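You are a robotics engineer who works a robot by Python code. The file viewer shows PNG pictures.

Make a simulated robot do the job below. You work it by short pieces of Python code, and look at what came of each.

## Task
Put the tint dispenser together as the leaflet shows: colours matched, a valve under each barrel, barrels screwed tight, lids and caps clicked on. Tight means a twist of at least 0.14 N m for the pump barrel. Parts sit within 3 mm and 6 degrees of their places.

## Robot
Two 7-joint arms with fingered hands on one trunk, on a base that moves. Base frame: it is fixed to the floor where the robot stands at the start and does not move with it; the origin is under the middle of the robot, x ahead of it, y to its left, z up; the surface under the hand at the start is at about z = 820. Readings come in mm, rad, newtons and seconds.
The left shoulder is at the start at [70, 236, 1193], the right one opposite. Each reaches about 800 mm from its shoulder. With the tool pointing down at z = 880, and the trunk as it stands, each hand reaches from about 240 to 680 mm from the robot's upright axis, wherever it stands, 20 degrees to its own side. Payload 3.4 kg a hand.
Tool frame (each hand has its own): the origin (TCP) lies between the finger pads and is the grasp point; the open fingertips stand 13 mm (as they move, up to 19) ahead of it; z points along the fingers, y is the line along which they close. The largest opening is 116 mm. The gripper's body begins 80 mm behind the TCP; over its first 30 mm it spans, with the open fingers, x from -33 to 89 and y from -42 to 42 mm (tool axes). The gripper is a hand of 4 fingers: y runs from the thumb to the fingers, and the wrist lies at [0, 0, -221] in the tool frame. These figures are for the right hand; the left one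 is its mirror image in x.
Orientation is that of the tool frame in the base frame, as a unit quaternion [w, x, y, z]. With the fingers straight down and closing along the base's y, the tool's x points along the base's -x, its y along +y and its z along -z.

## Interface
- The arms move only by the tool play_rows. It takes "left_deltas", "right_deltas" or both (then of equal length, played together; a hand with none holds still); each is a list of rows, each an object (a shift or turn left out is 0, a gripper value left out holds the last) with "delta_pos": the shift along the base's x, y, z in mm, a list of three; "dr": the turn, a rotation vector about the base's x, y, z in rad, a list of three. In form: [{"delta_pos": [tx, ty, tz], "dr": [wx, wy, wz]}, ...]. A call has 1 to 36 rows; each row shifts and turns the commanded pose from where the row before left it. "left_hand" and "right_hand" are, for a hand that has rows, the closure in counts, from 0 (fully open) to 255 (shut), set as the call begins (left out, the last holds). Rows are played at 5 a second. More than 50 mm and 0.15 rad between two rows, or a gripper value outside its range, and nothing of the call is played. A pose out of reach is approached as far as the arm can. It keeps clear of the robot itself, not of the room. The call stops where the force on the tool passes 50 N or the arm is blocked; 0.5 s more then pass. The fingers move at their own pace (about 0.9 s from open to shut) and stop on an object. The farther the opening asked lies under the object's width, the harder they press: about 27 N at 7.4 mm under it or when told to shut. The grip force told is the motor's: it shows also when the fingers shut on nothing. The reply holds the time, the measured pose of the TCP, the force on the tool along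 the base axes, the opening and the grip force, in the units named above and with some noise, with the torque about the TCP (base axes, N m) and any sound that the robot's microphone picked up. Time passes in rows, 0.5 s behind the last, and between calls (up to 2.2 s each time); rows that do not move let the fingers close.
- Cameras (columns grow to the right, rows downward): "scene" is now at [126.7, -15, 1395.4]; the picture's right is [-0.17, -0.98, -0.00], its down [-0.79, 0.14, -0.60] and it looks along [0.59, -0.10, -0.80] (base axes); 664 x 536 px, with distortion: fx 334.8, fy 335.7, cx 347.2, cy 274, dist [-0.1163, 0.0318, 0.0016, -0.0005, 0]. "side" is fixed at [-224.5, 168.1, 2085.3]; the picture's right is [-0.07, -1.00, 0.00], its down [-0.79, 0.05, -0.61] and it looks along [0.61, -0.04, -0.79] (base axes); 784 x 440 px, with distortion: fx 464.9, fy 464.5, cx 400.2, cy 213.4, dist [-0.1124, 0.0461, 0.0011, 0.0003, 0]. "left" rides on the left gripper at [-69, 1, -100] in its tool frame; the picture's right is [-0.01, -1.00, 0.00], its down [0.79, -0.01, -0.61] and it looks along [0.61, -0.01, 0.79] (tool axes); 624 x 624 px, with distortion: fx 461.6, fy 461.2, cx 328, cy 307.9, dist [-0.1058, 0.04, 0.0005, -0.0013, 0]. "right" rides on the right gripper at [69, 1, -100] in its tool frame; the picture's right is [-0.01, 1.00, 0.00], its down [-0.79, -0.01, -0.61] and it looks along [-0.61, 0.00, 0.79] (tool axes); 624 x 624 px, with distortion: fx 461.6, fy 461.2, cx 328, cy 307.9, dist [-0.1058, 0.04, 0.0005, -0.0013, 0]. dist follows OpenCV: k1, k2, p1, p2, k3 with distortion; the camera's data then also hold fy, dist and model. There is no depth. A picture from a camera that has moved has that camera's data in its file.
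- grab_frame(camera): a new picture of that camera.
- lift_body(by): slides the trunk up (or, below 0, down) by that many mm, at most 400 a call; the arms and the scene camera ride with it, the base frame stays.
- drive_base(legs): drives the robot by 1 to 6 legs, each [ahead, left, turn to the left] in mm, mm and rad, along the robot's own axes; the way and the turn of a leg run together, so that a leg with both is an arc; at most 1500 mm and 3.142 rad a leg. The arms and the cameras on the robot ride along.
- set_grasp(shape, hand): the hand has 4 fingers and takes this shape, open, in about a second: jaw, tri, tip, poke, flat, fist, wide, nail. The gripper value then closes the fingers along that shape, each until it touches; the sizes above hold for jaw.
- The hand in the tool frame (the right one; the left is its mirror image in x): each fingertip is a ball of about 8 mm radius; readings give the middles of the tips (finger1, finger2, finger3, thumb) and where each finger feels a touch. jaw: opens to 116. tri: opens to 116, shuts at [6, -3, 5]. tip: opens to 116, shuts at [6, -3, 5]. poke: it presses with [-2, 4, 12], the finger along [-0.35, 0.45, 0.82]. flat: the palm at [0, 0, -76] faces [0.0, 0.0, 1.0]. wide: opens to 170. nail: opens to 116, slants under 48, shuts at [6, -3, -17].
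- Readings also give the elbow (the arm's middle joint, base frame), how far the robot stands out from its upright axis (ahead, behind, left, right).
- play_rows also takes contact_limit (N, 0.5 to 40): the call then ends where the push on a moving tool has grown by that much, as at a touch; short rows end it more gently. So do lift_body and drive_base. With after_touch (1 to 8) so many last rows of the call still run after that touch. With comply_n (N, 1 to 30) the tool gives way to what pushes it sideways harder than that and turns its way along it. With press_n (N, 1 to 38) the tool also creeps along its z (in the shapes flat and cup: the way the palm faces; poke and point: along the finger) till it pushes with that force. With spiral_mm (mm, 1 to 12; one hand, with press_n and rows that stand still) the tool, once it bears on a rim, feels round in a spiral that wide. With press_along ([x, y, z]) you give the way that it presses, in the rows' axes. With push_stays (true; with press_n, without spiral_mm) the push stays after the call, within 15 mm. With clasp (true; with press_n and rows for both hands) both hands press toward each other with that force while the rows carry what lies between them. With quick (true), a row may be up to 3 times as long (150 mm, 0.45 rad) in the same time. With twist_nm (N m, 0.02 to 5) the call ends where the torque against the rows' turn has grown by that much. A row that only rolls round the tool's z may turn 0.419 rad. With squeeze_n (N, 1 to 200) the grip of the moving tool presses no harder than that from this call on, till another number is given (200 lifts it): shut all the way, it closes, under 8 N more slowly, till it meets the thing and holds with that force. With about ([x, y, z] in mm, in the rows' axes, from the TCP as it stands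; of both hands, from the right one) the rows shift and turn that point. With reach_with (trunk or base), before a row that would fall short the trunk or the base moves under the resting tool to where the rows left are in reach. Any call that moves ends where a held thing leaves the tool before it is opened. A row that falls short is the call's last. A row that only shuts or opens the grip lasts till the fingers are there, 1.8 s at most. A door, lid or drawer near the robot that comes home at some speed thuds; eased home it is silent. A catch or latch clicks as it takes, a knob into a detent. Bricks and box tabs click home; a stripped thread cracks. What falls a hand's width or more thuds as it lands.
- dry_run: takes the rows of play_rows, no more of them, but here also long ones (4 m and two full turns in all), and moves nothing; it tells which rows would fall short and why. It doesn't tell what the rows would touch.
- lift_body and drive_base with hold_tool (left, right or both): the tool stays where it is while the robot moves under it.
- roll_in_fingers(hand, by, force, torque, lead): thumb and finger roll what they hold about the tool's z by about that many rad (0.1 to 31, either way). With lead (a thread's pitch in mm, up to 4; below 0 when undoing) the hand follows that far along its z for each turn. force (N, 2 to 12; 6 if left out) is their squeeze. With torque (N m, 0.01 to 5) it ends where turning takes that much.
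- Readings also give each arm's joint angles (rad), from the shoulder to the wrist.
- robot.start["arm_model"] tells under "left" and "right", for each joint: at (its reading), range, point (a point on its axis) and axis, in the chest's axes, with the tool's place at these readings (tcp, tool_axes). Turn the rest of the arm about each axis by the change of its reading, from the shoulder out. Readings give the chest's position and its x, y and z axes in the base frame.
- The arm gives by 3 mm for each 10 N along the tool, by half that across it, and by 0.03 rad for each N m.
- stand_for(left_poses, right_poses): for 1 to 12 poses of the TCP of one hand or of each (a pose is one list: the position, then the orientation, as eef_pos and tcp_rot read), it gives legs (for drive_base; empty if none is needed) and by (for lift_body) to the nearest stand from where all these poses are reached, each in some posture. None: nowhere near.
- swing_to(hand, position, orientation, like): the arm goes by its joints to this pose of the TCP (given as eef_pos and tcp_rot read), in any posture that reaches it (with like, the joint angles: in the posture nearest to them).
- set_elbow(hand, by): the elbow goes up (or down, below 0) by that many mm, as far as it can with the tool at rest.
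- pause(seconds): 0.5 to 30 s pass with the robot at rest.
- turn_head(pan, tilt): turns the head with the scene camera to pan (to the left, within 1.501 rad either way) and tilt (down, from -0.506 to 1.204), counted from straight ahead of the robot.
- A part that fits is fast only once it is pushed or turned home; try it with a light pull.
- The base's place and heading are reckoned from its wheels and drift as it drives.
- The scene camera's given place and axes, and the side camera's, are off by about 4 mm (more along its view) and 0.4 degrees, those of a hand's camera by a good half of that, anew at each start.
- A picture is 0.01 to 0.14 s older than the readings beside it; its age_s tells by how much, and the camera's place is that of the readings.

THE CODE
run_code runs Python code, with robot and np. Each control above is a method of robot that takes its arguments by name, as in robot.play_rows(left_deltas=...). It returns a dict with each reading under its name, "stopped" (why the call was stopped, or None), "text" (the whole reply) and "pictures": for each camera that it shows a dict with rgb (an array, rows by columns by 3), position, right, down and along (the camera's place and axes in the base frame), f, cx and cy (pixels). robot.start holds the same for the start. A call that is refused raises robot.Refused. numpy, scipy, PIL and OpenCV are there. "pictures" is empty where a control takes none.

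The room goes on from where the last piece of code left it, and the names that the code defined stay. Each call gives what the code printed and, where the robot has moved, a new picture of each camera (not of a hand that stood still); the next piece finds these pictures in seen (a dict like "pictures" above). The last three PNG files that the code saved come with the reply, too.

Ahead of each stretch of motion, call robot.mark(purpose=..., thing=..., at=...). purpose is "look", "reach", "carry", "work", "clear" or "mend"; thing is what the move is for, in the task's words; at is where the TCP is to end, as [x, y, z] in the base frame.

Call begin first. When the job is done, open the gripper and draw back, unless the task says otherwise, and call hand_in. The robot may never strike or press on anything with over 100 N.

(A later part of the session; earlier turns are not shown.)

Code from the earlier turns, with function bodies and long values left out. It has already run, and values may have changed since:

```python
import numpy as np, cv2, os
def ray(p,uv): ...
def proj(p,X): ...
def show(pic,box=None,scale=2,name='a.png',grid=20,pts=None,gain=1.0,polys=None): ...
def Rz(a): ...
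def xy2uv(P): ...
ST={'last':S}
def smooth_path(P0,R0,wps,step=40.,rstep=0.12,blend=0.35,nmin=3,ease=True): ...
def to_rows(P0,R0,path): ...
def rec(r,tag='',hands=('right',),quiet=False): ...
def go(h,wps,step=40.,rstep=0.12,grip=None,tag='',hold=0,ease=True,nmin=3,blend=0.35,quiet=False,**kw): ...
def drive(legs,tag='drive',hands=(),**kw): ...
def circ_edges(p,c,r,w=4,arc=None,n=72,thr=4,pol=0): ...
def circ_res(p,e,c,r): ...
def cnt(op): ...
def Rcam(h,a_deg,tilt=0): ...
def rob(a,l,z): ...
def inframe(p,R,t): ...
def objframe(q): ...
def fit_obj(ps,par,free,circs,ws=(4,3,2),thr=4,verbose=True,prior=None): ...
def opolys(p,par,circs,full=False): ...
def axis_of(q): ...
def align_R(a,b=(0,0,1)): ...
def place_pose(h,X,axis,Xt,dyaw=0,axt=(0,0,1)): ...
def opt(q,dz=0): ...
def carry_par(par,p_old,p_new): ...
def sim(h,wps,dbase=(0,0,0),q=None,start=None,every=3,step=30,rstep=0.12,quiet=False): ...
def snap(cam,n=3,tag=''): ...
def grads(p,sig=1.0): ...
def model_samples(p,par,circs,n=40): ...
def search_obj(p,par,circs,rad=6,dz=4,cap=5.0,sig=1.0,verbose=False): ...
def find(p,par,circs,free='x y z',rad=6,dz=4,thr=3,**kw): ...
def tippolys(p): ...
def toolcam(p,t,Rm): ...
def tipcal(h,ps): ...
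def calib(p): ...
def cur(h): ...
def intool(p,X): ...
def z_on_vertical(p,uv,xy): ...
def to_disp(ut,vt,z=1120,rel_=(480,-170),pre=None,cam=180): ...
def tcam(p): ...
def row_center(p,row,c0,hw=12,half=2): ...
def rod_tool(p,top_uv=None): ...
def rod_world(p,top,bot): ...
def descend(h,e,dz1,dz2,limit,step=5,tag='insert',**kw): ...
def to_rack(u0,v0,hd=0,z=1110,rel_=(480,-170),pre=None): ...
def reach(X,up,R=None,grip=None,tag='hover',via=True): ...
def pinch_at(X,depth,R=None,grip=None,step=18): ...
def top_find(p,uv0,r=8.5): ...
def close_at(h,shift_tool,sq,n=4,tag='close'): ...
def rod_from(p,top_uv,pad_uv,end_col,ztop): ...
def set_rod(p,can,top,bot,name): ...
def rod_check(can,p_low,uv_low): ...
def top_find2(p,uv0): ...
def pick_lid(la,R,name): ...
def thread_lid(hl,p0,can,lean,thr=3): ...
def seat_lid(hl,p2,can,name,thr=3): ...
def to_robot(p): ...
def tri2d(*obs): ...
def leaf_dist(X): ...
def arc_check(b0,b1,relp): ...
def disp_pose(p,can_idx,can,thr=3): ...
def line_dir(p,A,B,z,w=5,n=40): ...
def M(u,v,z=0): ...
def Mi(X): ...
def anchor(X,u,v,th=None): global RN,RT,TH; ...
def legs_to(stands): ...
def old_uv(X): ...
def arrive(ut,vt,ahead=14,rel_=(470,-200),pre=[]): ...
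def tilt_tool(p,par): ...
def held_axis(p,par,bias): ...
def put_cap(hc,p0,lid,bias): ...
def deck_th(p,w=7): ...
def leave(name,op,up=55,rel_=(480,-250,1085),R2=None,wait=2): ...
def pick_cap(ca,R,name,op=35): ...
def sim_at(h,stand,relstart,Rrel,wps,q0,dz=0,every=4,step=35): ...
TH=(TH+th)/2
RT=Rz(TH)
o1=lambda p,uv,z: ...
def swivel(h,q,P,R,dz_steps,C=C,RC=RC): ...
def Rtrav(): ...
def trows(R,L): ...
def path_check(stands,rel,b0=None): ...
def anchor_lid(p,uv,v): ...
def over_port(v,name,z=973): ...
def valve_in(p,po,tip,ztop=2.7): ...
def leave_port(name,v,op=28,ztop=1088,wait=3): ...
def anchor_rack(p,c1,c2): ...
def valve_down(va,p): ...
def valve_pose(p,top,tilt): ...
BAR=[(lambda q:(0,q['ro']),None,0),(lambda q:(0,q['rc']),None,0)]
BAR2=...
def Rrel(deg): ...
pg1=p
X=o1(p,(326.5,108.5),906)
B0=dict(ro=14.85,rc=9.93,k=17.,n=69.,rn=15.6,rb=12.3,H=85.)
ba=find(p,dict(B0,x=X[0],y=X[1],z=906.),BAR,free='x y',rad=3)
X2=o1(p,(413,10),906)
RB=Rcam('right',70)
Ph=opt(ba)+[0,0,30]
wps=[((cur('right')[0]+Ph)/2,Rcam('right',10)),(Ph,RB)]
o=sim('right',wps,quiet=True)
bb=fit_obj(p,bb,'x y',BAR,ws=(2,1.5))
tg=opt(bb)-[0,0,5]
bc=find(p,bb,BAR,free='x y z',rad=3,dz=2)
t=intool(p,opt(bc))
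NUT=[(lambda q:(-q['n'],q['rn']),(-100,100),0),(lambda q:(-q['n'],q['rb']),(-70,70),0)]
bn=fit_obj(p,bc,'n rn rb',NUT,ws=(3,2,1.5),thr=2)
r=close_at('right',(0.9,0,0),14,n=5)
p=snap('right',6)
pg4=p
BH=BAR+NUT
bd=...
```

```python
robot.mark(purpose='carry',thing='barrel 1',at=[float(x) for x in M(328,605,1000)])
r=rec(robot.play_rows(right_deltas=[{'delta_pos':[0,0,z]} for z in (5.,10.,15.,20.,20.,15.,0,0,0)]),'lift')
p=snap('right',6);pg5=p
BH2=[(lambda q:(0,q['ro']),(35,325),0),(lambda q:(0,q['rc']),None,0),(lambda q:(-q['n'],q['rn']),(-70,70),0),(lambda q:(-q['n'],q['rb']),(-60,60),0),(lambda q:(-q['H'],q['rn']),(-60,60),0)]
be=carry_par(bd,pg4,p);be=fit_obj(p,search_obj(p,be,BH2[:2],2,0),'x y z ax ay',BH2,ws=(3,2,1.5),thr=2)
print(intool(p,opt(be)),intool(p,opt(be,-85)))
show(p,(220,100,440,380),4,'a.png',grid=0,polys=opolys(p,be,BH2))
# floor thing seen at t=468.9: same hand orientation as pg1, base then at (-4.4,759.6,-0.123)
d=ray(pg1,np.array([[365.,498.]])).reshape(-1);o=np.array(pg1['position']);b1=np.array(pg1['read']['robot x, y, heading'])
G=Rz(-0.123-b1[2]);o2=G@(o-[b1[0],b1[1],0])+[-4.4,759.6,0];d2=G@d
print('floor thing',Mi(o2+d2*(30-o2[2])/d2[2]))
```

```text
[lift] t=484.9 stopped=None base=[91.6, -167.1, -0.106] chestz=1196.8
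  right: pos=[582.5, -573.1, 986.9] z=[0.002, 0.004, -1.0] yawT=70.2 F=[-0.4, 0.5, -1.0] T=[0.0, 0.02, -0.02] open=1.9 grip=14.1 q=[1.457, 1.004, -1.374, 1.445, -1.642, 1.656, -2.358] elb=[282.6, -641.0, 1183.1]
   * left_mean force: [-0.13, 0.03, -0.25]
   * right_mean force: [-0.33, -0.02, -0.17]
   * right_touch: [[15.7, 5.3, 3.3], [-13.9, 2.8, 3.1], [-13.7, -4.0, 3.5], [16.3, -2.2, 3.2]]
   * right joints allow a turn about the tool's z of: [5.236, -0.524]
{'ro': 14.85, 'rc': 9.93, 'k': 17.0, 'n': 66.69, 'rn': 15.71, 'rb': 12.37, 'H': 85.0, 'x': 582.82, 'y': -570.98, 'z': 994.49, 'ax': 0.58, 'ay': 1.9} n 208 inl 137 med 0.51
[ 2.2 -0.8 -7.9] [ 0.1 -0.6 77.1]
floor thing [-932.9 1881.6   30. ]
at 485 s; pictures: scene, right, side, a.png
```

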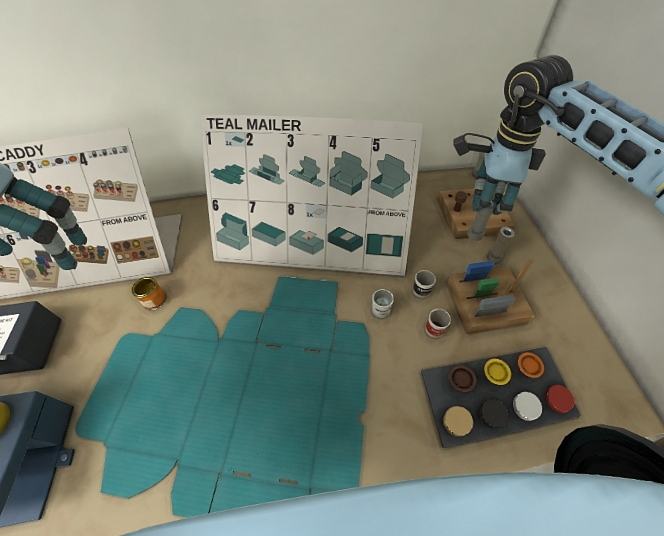

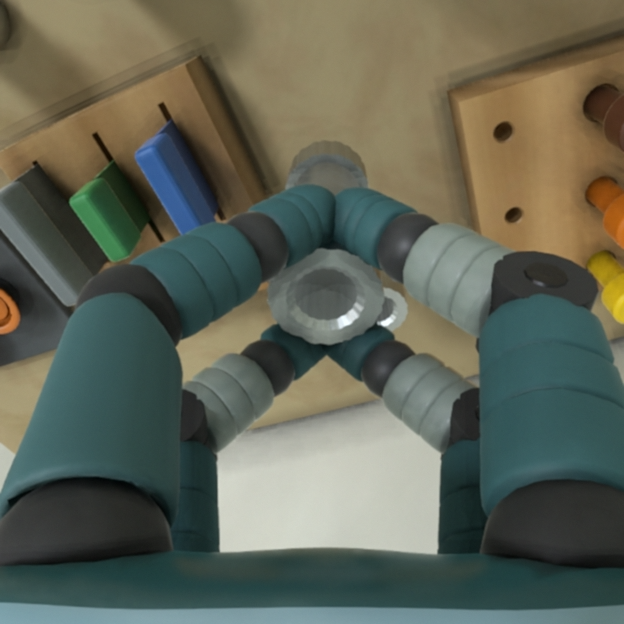

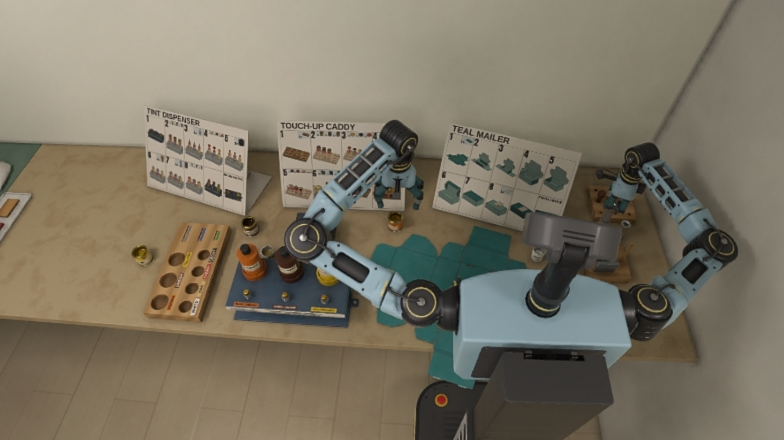

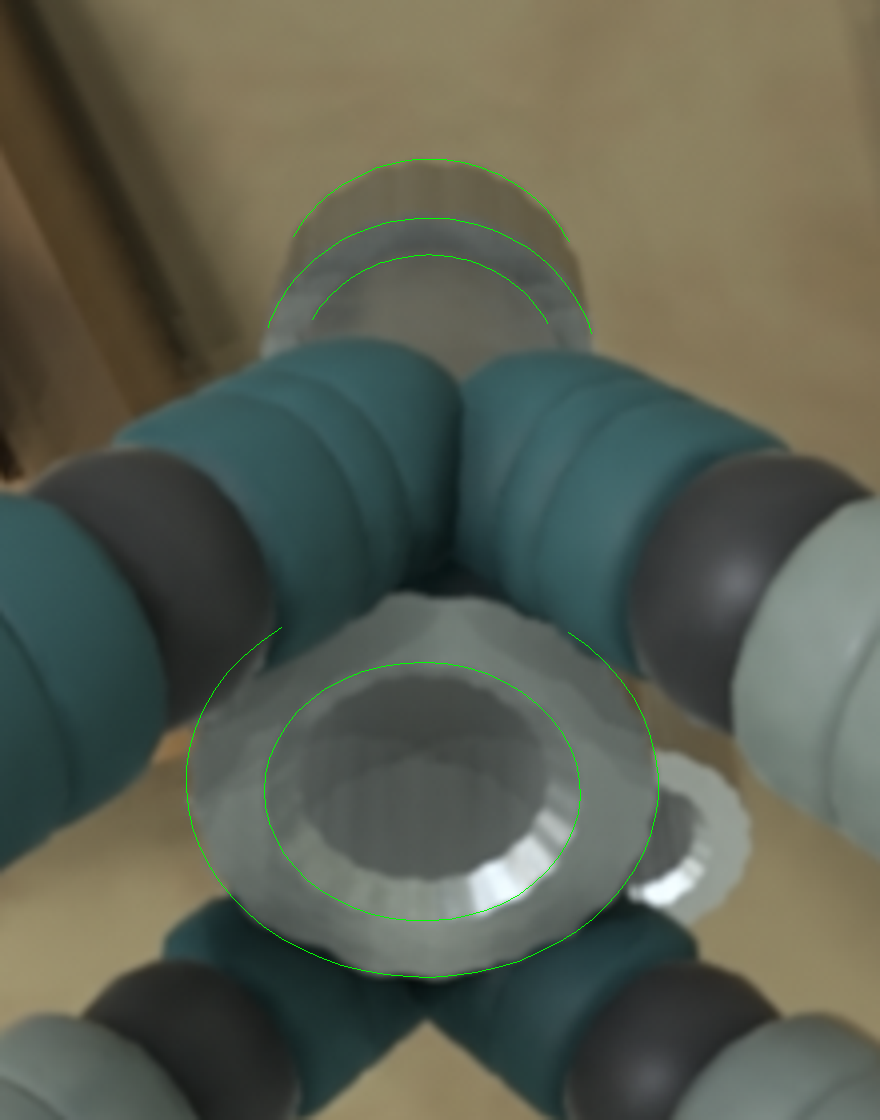

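```python
CARRY=(480,-345,1138)
wps=[(rob(*CARRY),Rrel(70))]
P0,R0=cur('right');d=robot.dry_run(right_deltas=to_rows(P0,R0,smooth_path(P0,R0,wps,35,0.12)));print(d['text'])
go('right',wps,step=35,tag='up')
print(ST['last'].get('right_touch'))
if ST['last'].get('right_touch') and cur('right')[0][2]>1132:
    drive(legs_to([(-125,925,0)]),hands=('right',))
    p=snap('right',5);ph1=p
    print(Mi(cur('right')[0]))
    show(p,None,1.6,'a.png',grid=20,pts=proj(p,np.array([M(411,v,1008.7) for v in(385,495,605)]+[M(328,v,937) for v in(385,495,605)])))
```

```text
every row is in reach
right fingertips at the last pose, as now bent (base frame): [[547.0, -546.0, 1135.0], [527.0, -579.0, 1135.0], [519.0, -575.0, 1135.0], [536.0, -540.0, 1135.0]]
[up] t=486.8 stopped=None base=[91.6, -167.1, -0.106] chestz=1196.5
  right: pos=[533.2, -560.7, 1137.9] z=[0.005, 0.003, -1.0] yawT=70.2 F=[0.6, -0.4, -0.6] T=[0.03, -0.01, -0.02] open=2.0 grip=14.1 q=[1.787, 1.058, -1.347, 1.559, -1.461, 1.976, -2.255] elb=[265.2, -651.1, 1235.4]
   * right_touch: [[14.6, 4.0, 2.3], [-15.0, 2.5, 2.0], [-14.2, -3.8, 3.3], [16.7, -2.6, 1.1]]
   * right joints allow a turn about the tool's z of: [5.236, -0.698]
[[14.6, 4.0, 2.3], [-15.0, 2.5, 2.0], [-14.2, -3.8, 3.3], [16.7, -2.6, 1.1]]
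[drive] t=492.9 stopped=None base=[-32.6, 899.6, -0.12] chestz=1196.5
  right: pos=[405.2, 505.5, 1139.8] z=[-0.001, -0.003, -1.0] yawT=69.8 F=[1.0, 0.4, -0.4] T=[0.01, -0.03, -0.01] open=2.0 grip=14.3 q=[1.789, 1.056, -1.347, 1.559, -1.464, 1.981, -2.253] elb=[135.4, 419.3, 1236.2]
   * right_touch: [[15.0, 4.5, 3.0], [-13.9, 1.5, 1.7], [-13.7, -3.3, 3.2], [16.0, -2.6, 1.8]]
[ 361.2  592.  1138.9]
at 493 s; pictures: scene, right, left, side, a.png
```

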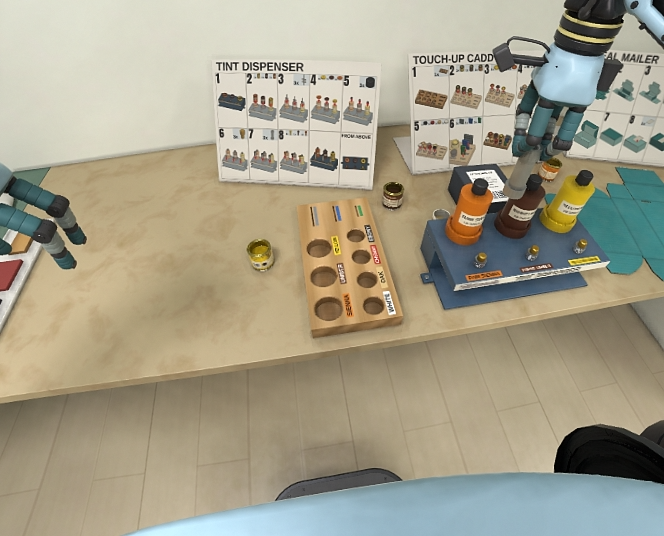

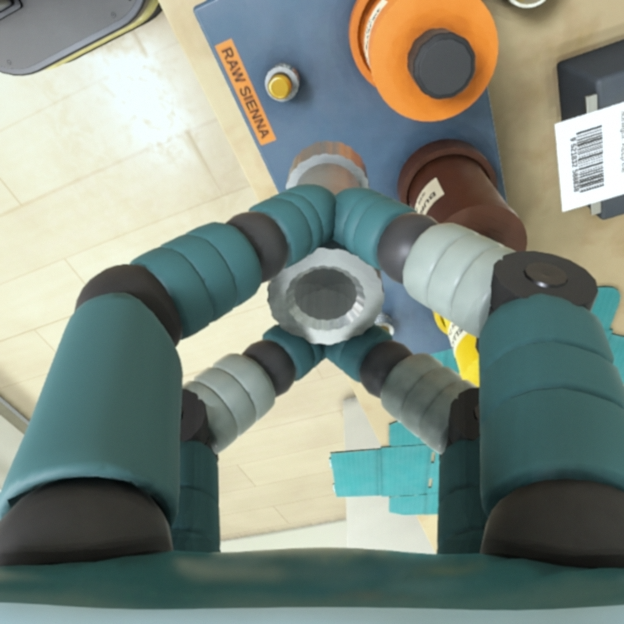

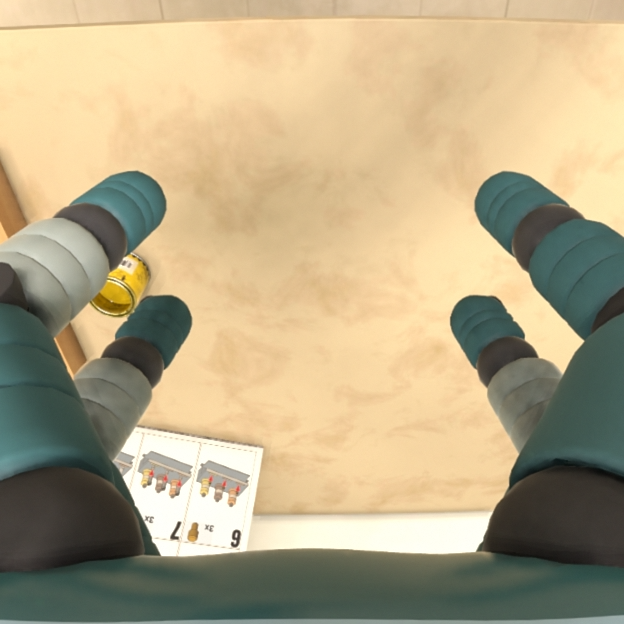

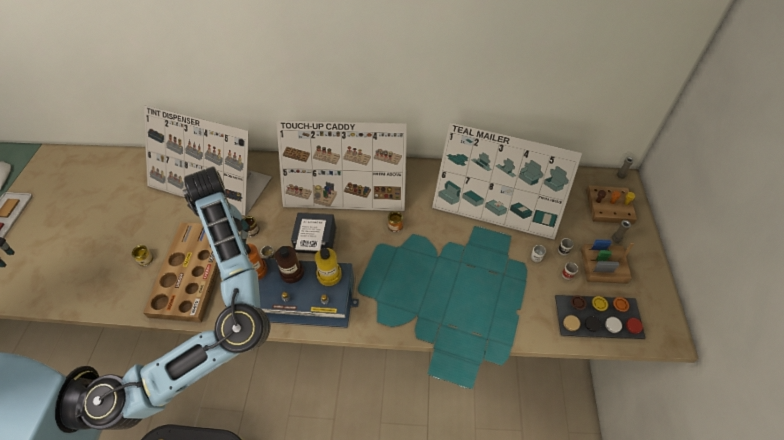

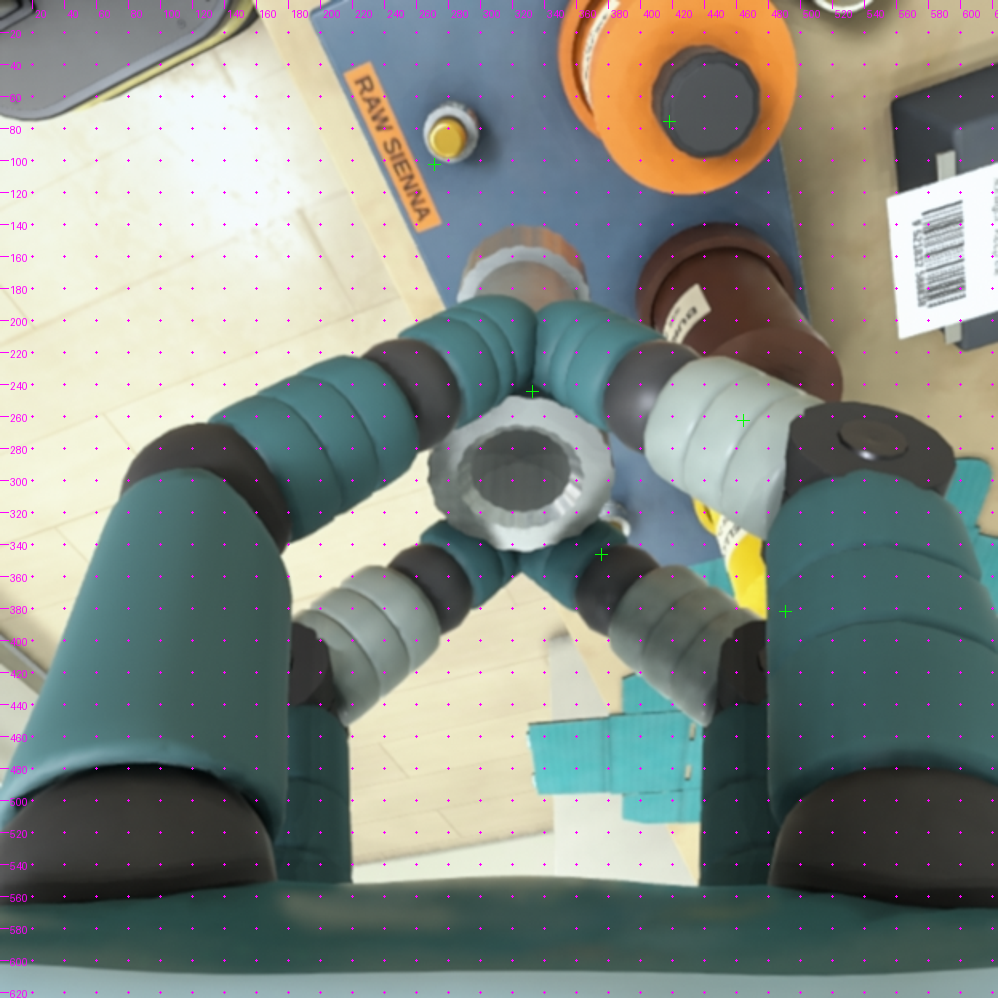

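```python
PV=[(lambda q:(0,q['ro']),(-130,130),0),(lambda q:(-q['h'],q['ro']),(-40,40),0),(lambda q:(10.1,7.38),(100,260),0)]
def barrel_pose(p,top=(0.3,-0.8,-5),zfree=False,show_=None):
    P,R=p['tool'];X=P+R@np.array(top,float);ax=-R[:,2];q=dict(bn);q.update(x=X[0],y=X[1],z=X[2],ax=100*ax[0]/ax[2],ay=100*ax[1]/ax[2])
    q=fit_obj(p,search_obj(p,q,BH2[:2],2,0),'x y',BH2[:2],ws=(3,2),thr=2,verbose=False)
    best=None
    for dx in(-2,0,2):
        for dy in(-2,0,2):
            d=R@np.array([dx,dy,0.])/85*100;q2=dict(q,ax=q['ax']-d[0],ay=q['ay']-d[1])
            q2=fit_obj(p,q2,'x y ax ay'+(' z' if zfree else ''),BH2,ws=(3,2,1.5),thr=2,verbose=False)
            pp=inframe(p,*objframe(q2));sc=0
            for fn,arc,pol in BH2[2:]:
                dz,r_=fn(q2);e=circ_edges(pp,[0,0,dz],r_,1.2,arc,n=48,thr=2,pol=pol)
                if len(e)>2: sc+=np.exp(-(circ_res(pp,e,[0,0,dz],r_)/0.5)**2).sum()
            if best is None or sc>best[0]: best=(sc,q2)
    q=best[1];print('barrel top',intool(p,opt(q)),'bottom',intool(p,opt(q,-85)),'score',round(best[0]));return q
X=o1(p,(281.5,83.5),925.5)
po=find(p,dict(x=X[0],y=X[1],z=925.5,ro=10.65,h=13.),PV,free='x y',rad=3);print(Mi(opt(po)))
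bq=barrel_pose(p)
anchor(opt(po),328,605)
Pt,Rt=place_pose('right',opt(bq,-85),axis_of(bq),opt(po)+[0,0,60])
robot.mark(purpose='carry',thing='barrel 1',at=[float(x) for x in Pt-[0,0,68]])
go('right',[(Pt+[0,0,40],Rt),(Pt,Rt)],step=25,tag='over port')
p=snap('right',6);ph2=p
po2=find(p,po,PV[:2],free='x y',rad=3);print(Mi(opt(po2)),intool(p,opt(po2)))
bq=barrel_pose(p);print('bottom-port',xy2uv(opt(bq,-85)-opt(po2)),'axis',np.round(axis_of(bq),3).tolist())
show(p,(250,70,410,360),4,'a.png',grid=0,polys=opolys(p,bq,BH2)+opolys(p,po2,PV))
```

```text
{'x': 382.25, 'y': 526.6, 'z': 925.5, 'ro': 10.65, 'h': 13.0} n 112 inl 51 med 0.77
[335.6 610.6 925.5]
barrel top [-0.6 -0.7 -5. ] bottom [-0.  -0.4 80. ] score 73
anchor shift [7.6 5.6 0. ] TH -0.1148
[over port] t=494.5 stopped=None base=[-32.7, 899.6, -0.12] chestz=1195.1
  right: pos=[381.9, 526.6, 1064.3] z=[-0.01, -0.004, -1.0] yawT=69.7 F=[0.8, 1.2, -0.3] T=[0.01, 0.03, -0.04] open=2.0 grip=14.1 q=[1.719, 1.175, -1.463, 1.803, -1.456, 1.801, -2.145] elb=[112.4, 405.4, 1216.1]
   * right_touch: [[14.7, 3.6, 3.3], [-13.3, 2.1, 2.0], [-14.4, -2.8, 3.0], [15.4, -2.0, 2.0]]
   * right joints allow a turn about the tool's z of: [5.061, -0.873]
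{'x': 382.64, 'y': 526.34, 'z': 925.5, 'ro': 10.65, 'h': 13.0} n 86 inl 60 med 0.41
[328.4 604.8 925.5] [  1.1   1.3 138.7]
barrel top [ 0.2 -0.6 -5. ] bottom [-0.6 -0.2 80. ] score 74
bottom-port [-1.5 -0.9 58.8] axis [0.009, 0.013, 1.0]
at 495 s; pictures: scene, right, side, a.png
```

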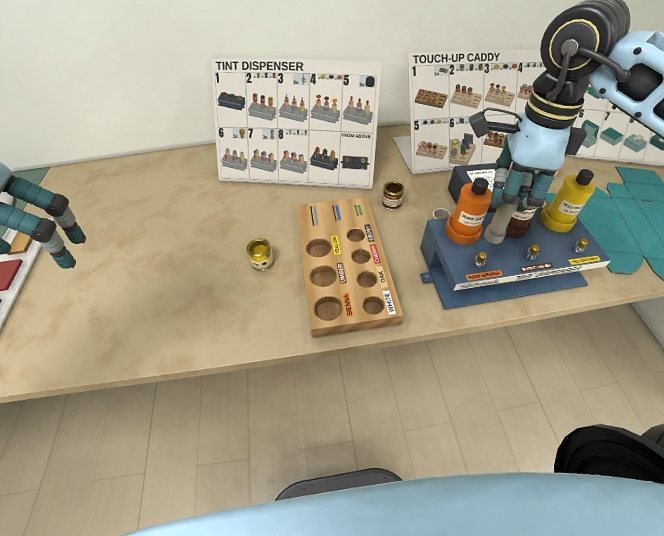

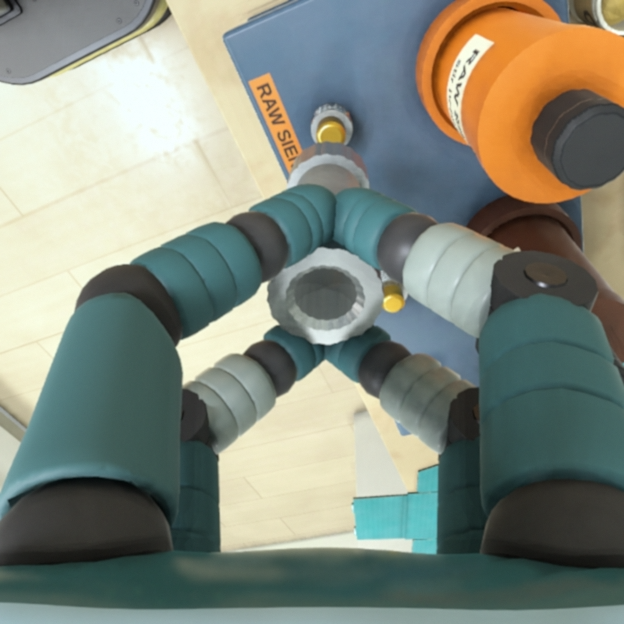

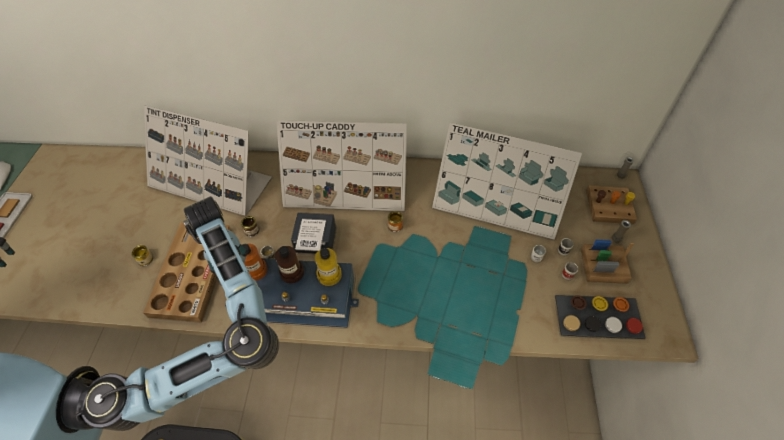

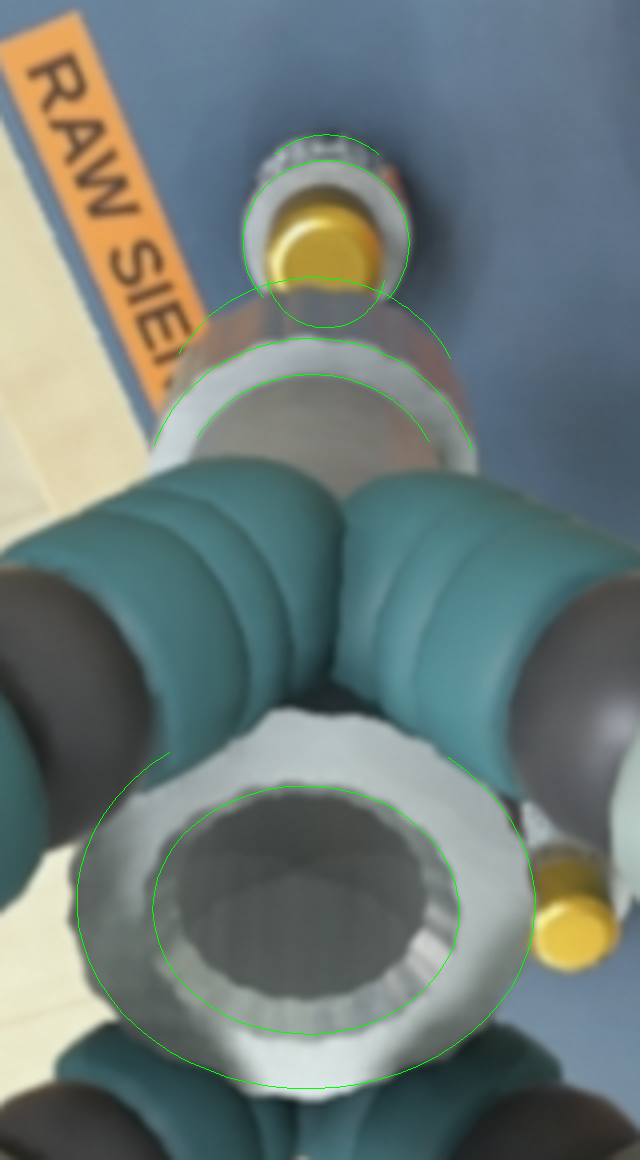

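```python
bq=barrel_pose(p,top=(1.3,-0.7,-6.7));bot=intool(p,opt(bq,-85));topb=intool(p,opt(bq))
def barrel_near(po,bot,gap,R):
    tg=opt(po)+[0,0,gap]-R@bot
    go('right',[(tg,R)],step=14,tag='near')
    p=snap('right',6);PB=[(lambda q:(-q['h'],q['ro']),(-60,60),0)]+([(lambda q:(0,q['ro']),(-60,60),0)] if gap>22 else [])
    p2=fit_obj(p,search_obj(p,po,PB,2,0),'x y',PB,ws=(2,1.5),thr=2)
    P,R=p['tool'];print('bottom-port (old fit)',xy2uv(P+R@bot-opt(po)),'(new fit)',xy2uv(P+R@bot-opt(p2)),'tool z',np.round(R[:,2],3).tolist())
    show(p,(280,100,380,200),7,'a.png',grid=0,polys=opolys(p,p2,PB))
    return p,p2
RB=Rcam('right',70)
p,po3=barrel_near(po2,bot,26,RB);ph3=p
bq=barrel_pose(p,top=(1.3,-0.7,-6.7))
```

```text
barrel top [ 1.3 -0.8 -6.7] bottom [-0.2 -0.2 78.3] score 75
[near] t=496.0 stopped=None base=[-32.7, 899.6, -0.12] chestz=1195.1
  right: pos=[383.6, 526.4, 1030.6] z=[-0.003, -0.007, -1.0] yawT=70.2 F=[-0.5, 0.1, -0.9] T=[0.0, 0.02, 0.04] open=2.0 grip=14.4 q=[1.651, 1.199, -1.489, 1.836, -1.506, 1.716, -2.155] elb=[103.8, 399.5, 1207.5]
   * right_touch: [[15.3, 3.7, 3.2], [-14.1, 1.8, 1.6], [-14.1, -2.8, 3.7], [16.0, -1.7, 1.8]]
   * right joints allow a turn about the tool's z of: [5.061, -0.698]
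{'x': 382.82, 'y': 526.19, 'z': 925.5, 'ro': 10.65, 'h': 13.0} n 91 inl 83 med 0.29
bottom-port (old fit) [ 0.8 -1.3 26.4] (new fit) [ 0.6 -1.2 26.4] tool z [-0.002, -0.006, -1.0]
barrel top [ 1.3 -0.8 -6.7] bottom [-0.3 -0.1 78.3] score 79
at 496 s; pictures: scene, right, side, a.png
```

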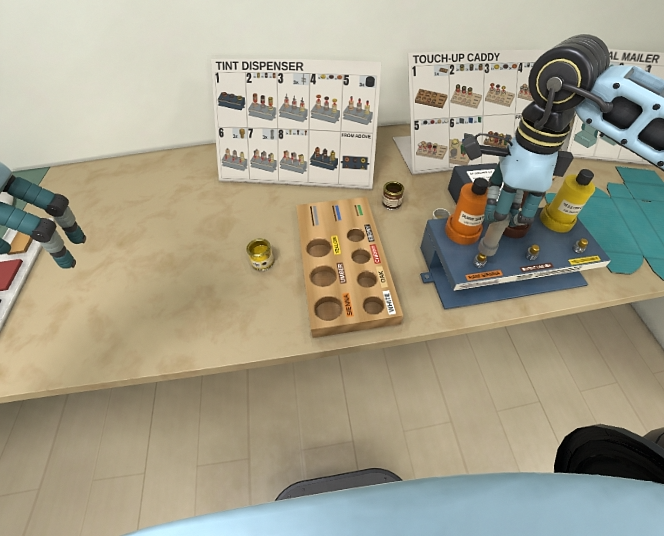

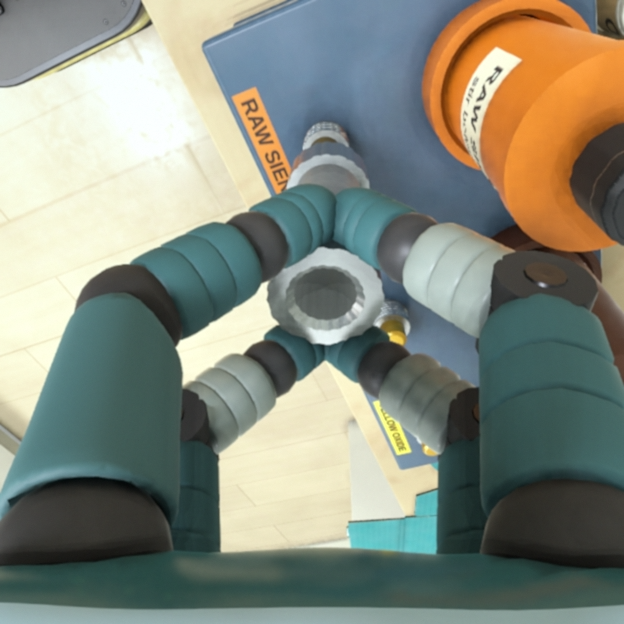

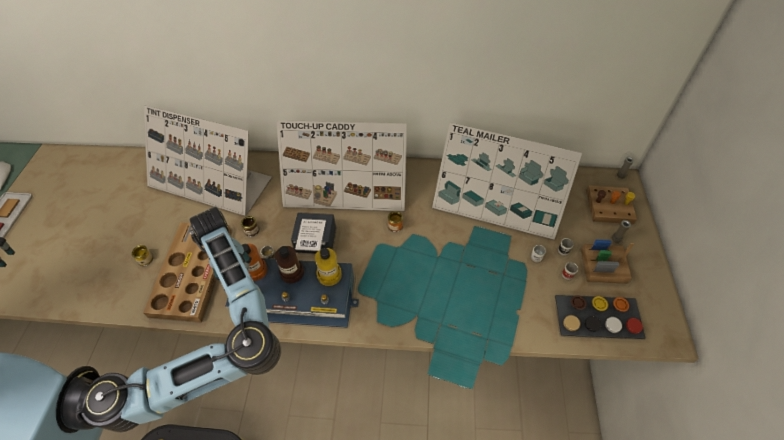

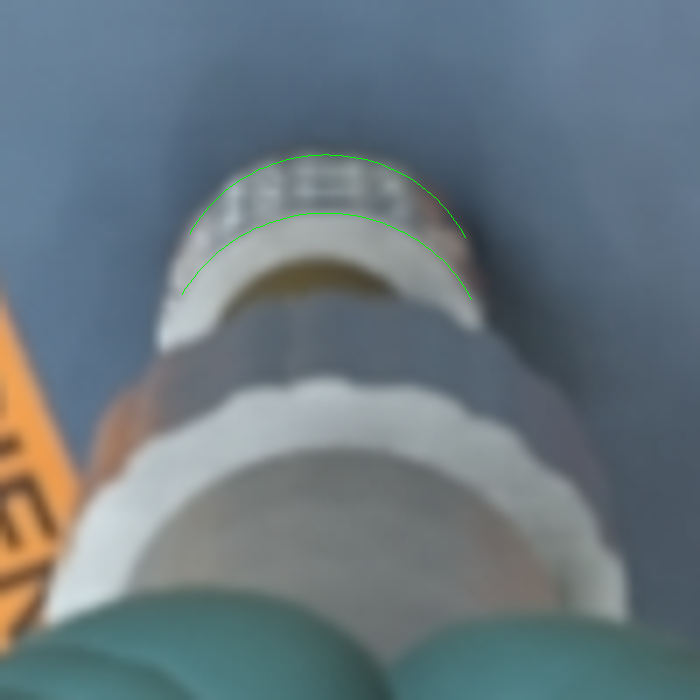

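```python
e=RT@np.array([-0.6,1.1,0])
rows=[{'delta_pos':[float(e[0]),float(e[1]),-5.]}]+[{'delta_pos':[0,0,-5.]}]*3+[{'delta_pos':[0,0,-2.5]}]*8
r=rec(robot.play_rows(right_deltas=rows,contact_limit=3),'set on')
p=snap('right',6);ph4=p
bq=barrel_pose(p,top=(1.3,-0.7,-6.7));print('bottom-port',xy2uv(opt(bq,-85)-opt(po3)))
show(p,(250,100,410,360),4,'a.png',grid=0,polys=opolys(p,bq,BH2))
s=snap('scene',5);show(s,(455,200,535,290),10,'b.png',grid=0)
```

```text
[set on] t=499.0 stopped=stopped in row 12 (right hand): the force on the tool changed by as much as was asked; the commanded pose now lies on the row's line, as far along as the tool got base=[-32.7, 899.6, -0.12] chestz=1195.0
  right: pos=[382.8, 525.9, 994.4] z=[-0.001, -0.003, -1.0] yawT=70.2 F=[-0.3, -0.6, 0.1] T=[0.04, -0.07, 0.02] open=1.9 grip=14.2 q=[1.583, 1.213, -1.513, 1.857, -1.552, 1.634, -2.155] elb=[106.2, 399.1, 1198.1]
   * right_touch: [[13.9, 5.2, 2.6], [-14.4, 1.9, 2.6], [-13.3, -2.6, 3.1], [14.5, -1.7, 1.9]]
   * right joints allow a turn about the tool's z of: [5.061, -0.698]
   * stopped in row 12 (right hand): the force on the tool changed by as much as was asked; the commanded pose now lies on the row's line, as far along as the tool got
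barrel top [ 0.8 -0.4 -6.7] bottom [ 1.9 -0.6 78.3] score 74
bottom-port [ 0.7  1.3 -8.8]
at 499 s; pictures: scene, right, side, a.png, b.png
```

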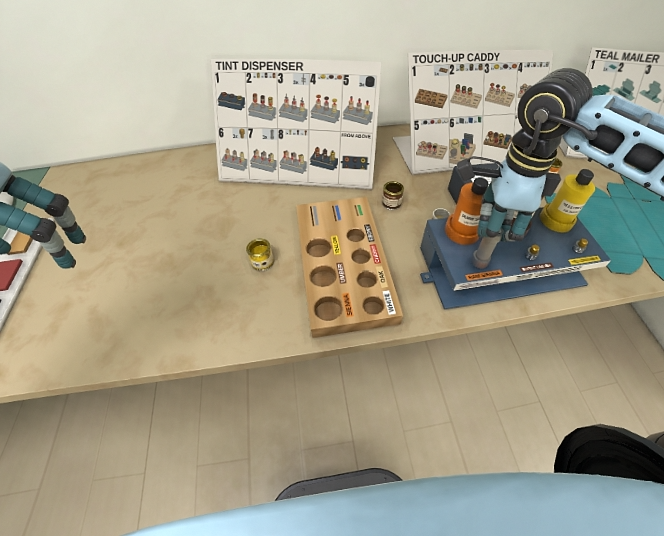

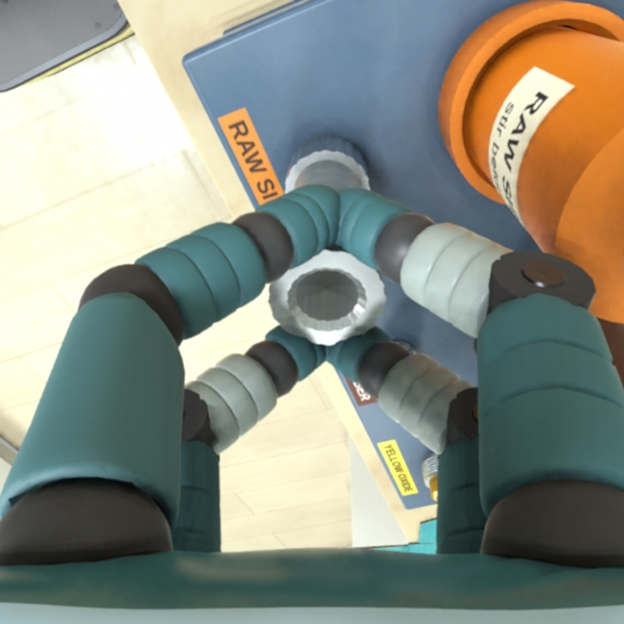

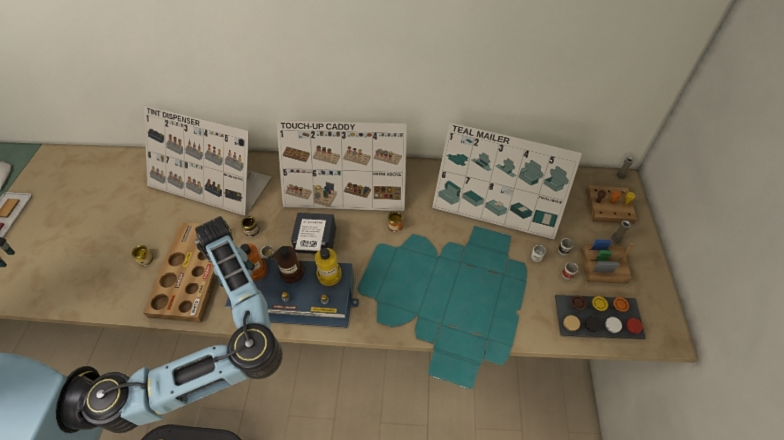

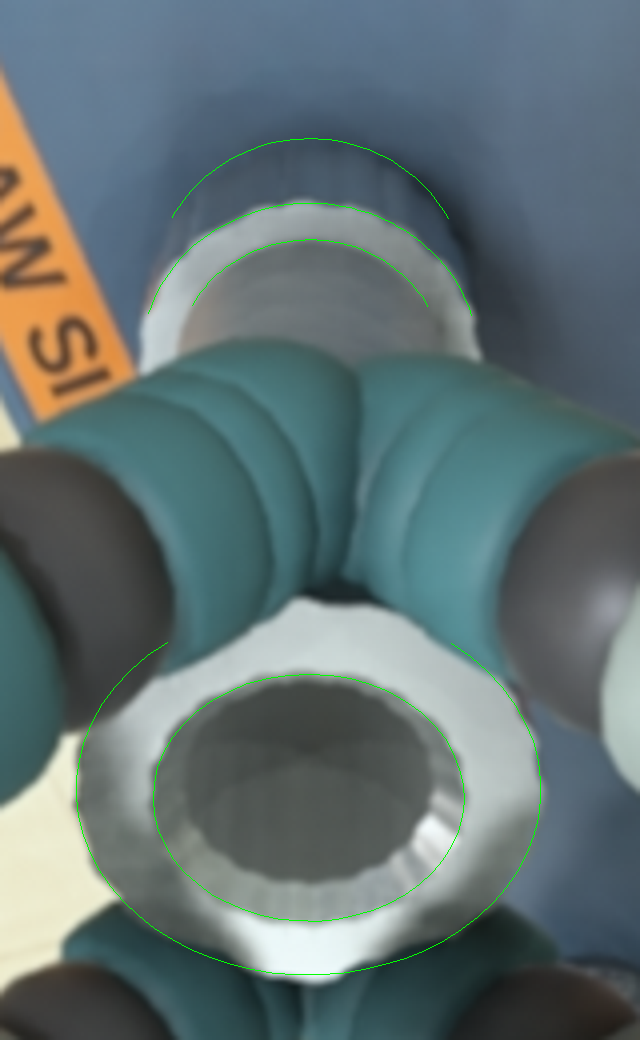

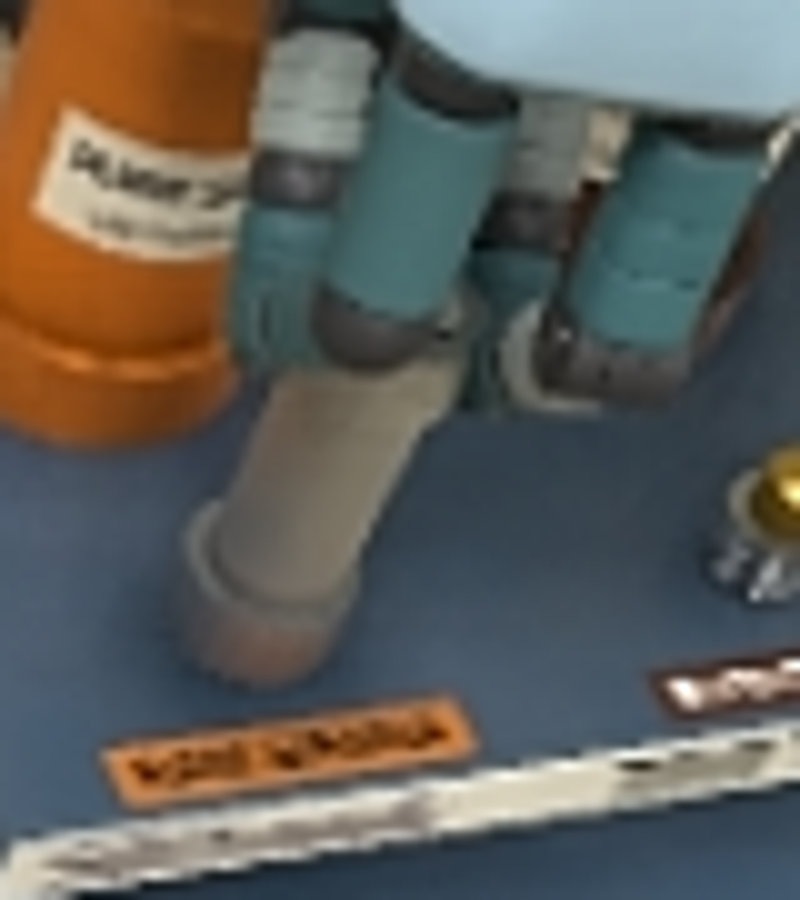

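```python
robot.mark(purpose='work',thing='barrel 1',at=[float(x) for x in cur('right')[0]-[0,0,3]])
def yaw(): R=cur('right')[1];return np.degrees(np.arctan2(R[1,0],R[0,0])-TH)
def turn(total,step,tag='turn',hold=0,**kw):
    n=int(np.ceil(abs(total)/step));rows=[{'dr':[0,0,-float(total)/n]}]*n+[{'delta_pos':[0,0,0]}]*hold
    return rec(robot.play_rows(right_deltas=rows,**kw),tag)
r=turn(3.0,0.14,press_n=3,twist_nm=0.1)
p=snap('right',6);ph5=p
bq=barrel_pose(p,top=(1.0,-0.5,-6.7));print('bottom-port',xy2uv(opt(bq,-85)-opt(po3)))
show(p,(250,100,410,360),4,'a.png',grid=0,polys=opolys(p,bq,BH2))
```

```text
[turn] t=504.0 stopped=None base=[-32.7, 899.6, -0.12] chestz=1195.1
  right: pos=[382.7, 526.4, 994.0] z=[-0.003, -0.002, -1.0] yawT=-101.8 F=[0.3, -1.3, 1.5] T=[-0.05, 0.01, 0.04] open=1.9 grip=13.8 q=[1.487, 1.206, -1.407, 1.855, -1.576, 1.665, 0.848] elb=[104.8, 403.3, 1190.0]
   * right_touch: [[14.3, 5.3, 3.3], [-14.0, 2.3, 1.3], [-14.5, -3.3, 2.3], [15.1, -0.9, 1.7]]
   * right joints allow a turn about the tool's z of: [2.094, -3.84]
barrel top [ 0.4 -0.5 -6.7] bottom [ 1.7 -0.9 78.3] score 58
bottom-port [-0.7 -2.  -9.8]
at 504 s; pictures: scene, right, side, a.png
```

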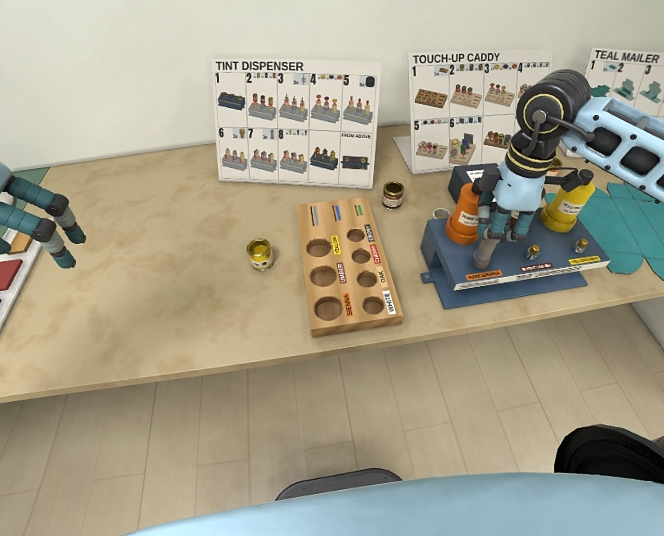

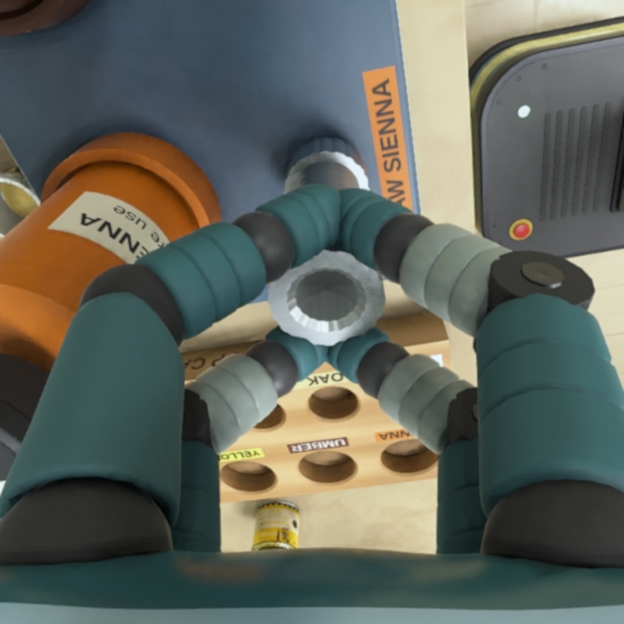

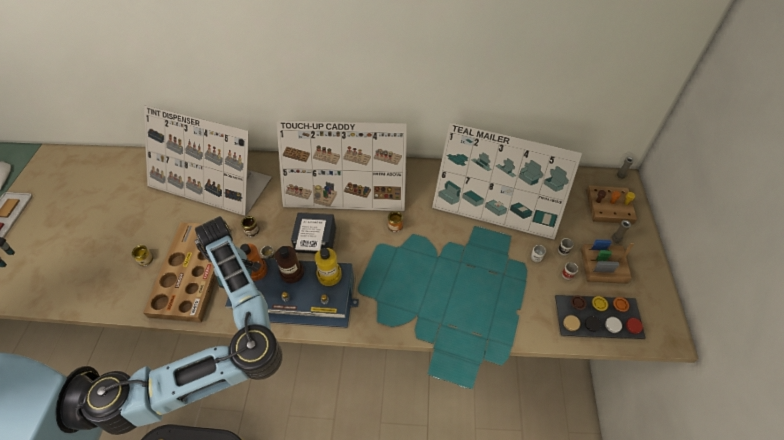

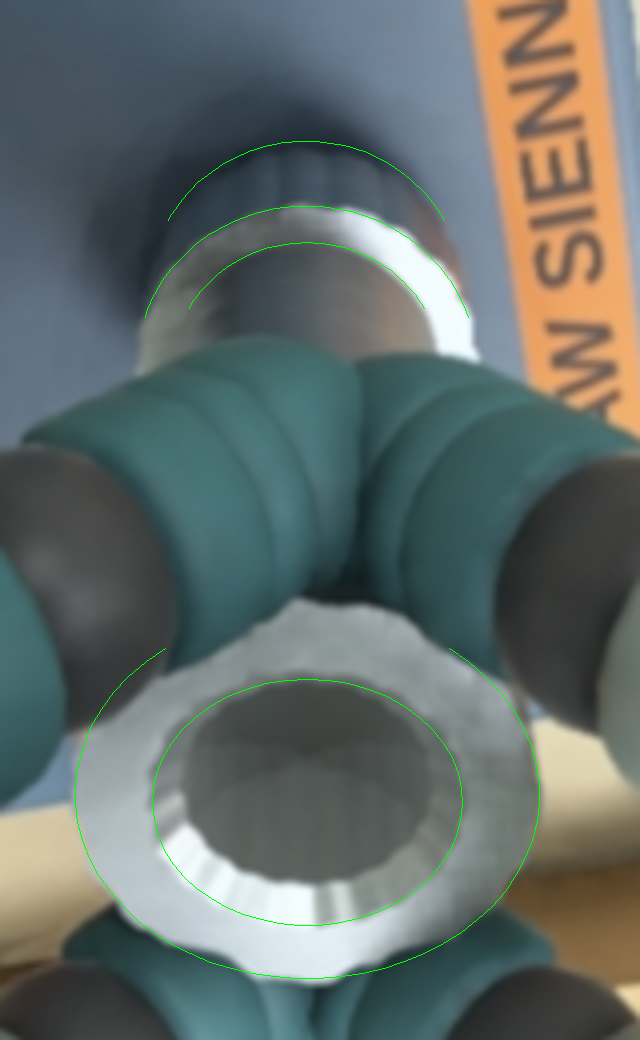

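```python
r=turn(2.0,0.14,press_n=3,twist_nm=0.1)
p=snap('right',6);ph6=p
bq=barrel_pose(p,top=(1.0,-0.5,-6.7));print('bottom-port',xy2uv(opt(bq,-85)-opt(po3)))
show(p,(250,100,410,360),4,'a.png',grid=0,polys=opolys(p,bq,BH2))
```

```text
[turn] t=507.7 stopped=None base=[-32.7, 899.6, -0.12] chestz=1195.1
  right: pos=[383.6, 527.3, 993.1] z=[-0.0, 0.004, -1.0] yawT=143.7 F=[2.8, -1.1, 1.3] T=[0.04, 0.02, 0.03] open=1.5 grip=13.8 q=[1.424, 1.206, -1.335, 1.854, -1.592, 1.679, 2.845] elb=[106.8, 403.0, 1181.5]
   * right_touch: [[14.1, 5.2, 3.2], [-13.5, 0.7, 1.7], [-14.5, -3.9, 2.4], [14.8, -1.3, 0.7]]
   * right joints allow a turn about the tool's z of: [0.175, -5.76]
barrel top [ 0.1 -0.6 -6.7] bottom [ 1.6 -0.7 78.3] score 72
bottom-port [ -1.6   1.7 -11. ]
at 508 s; pictures: scene, right, side, a.png
```

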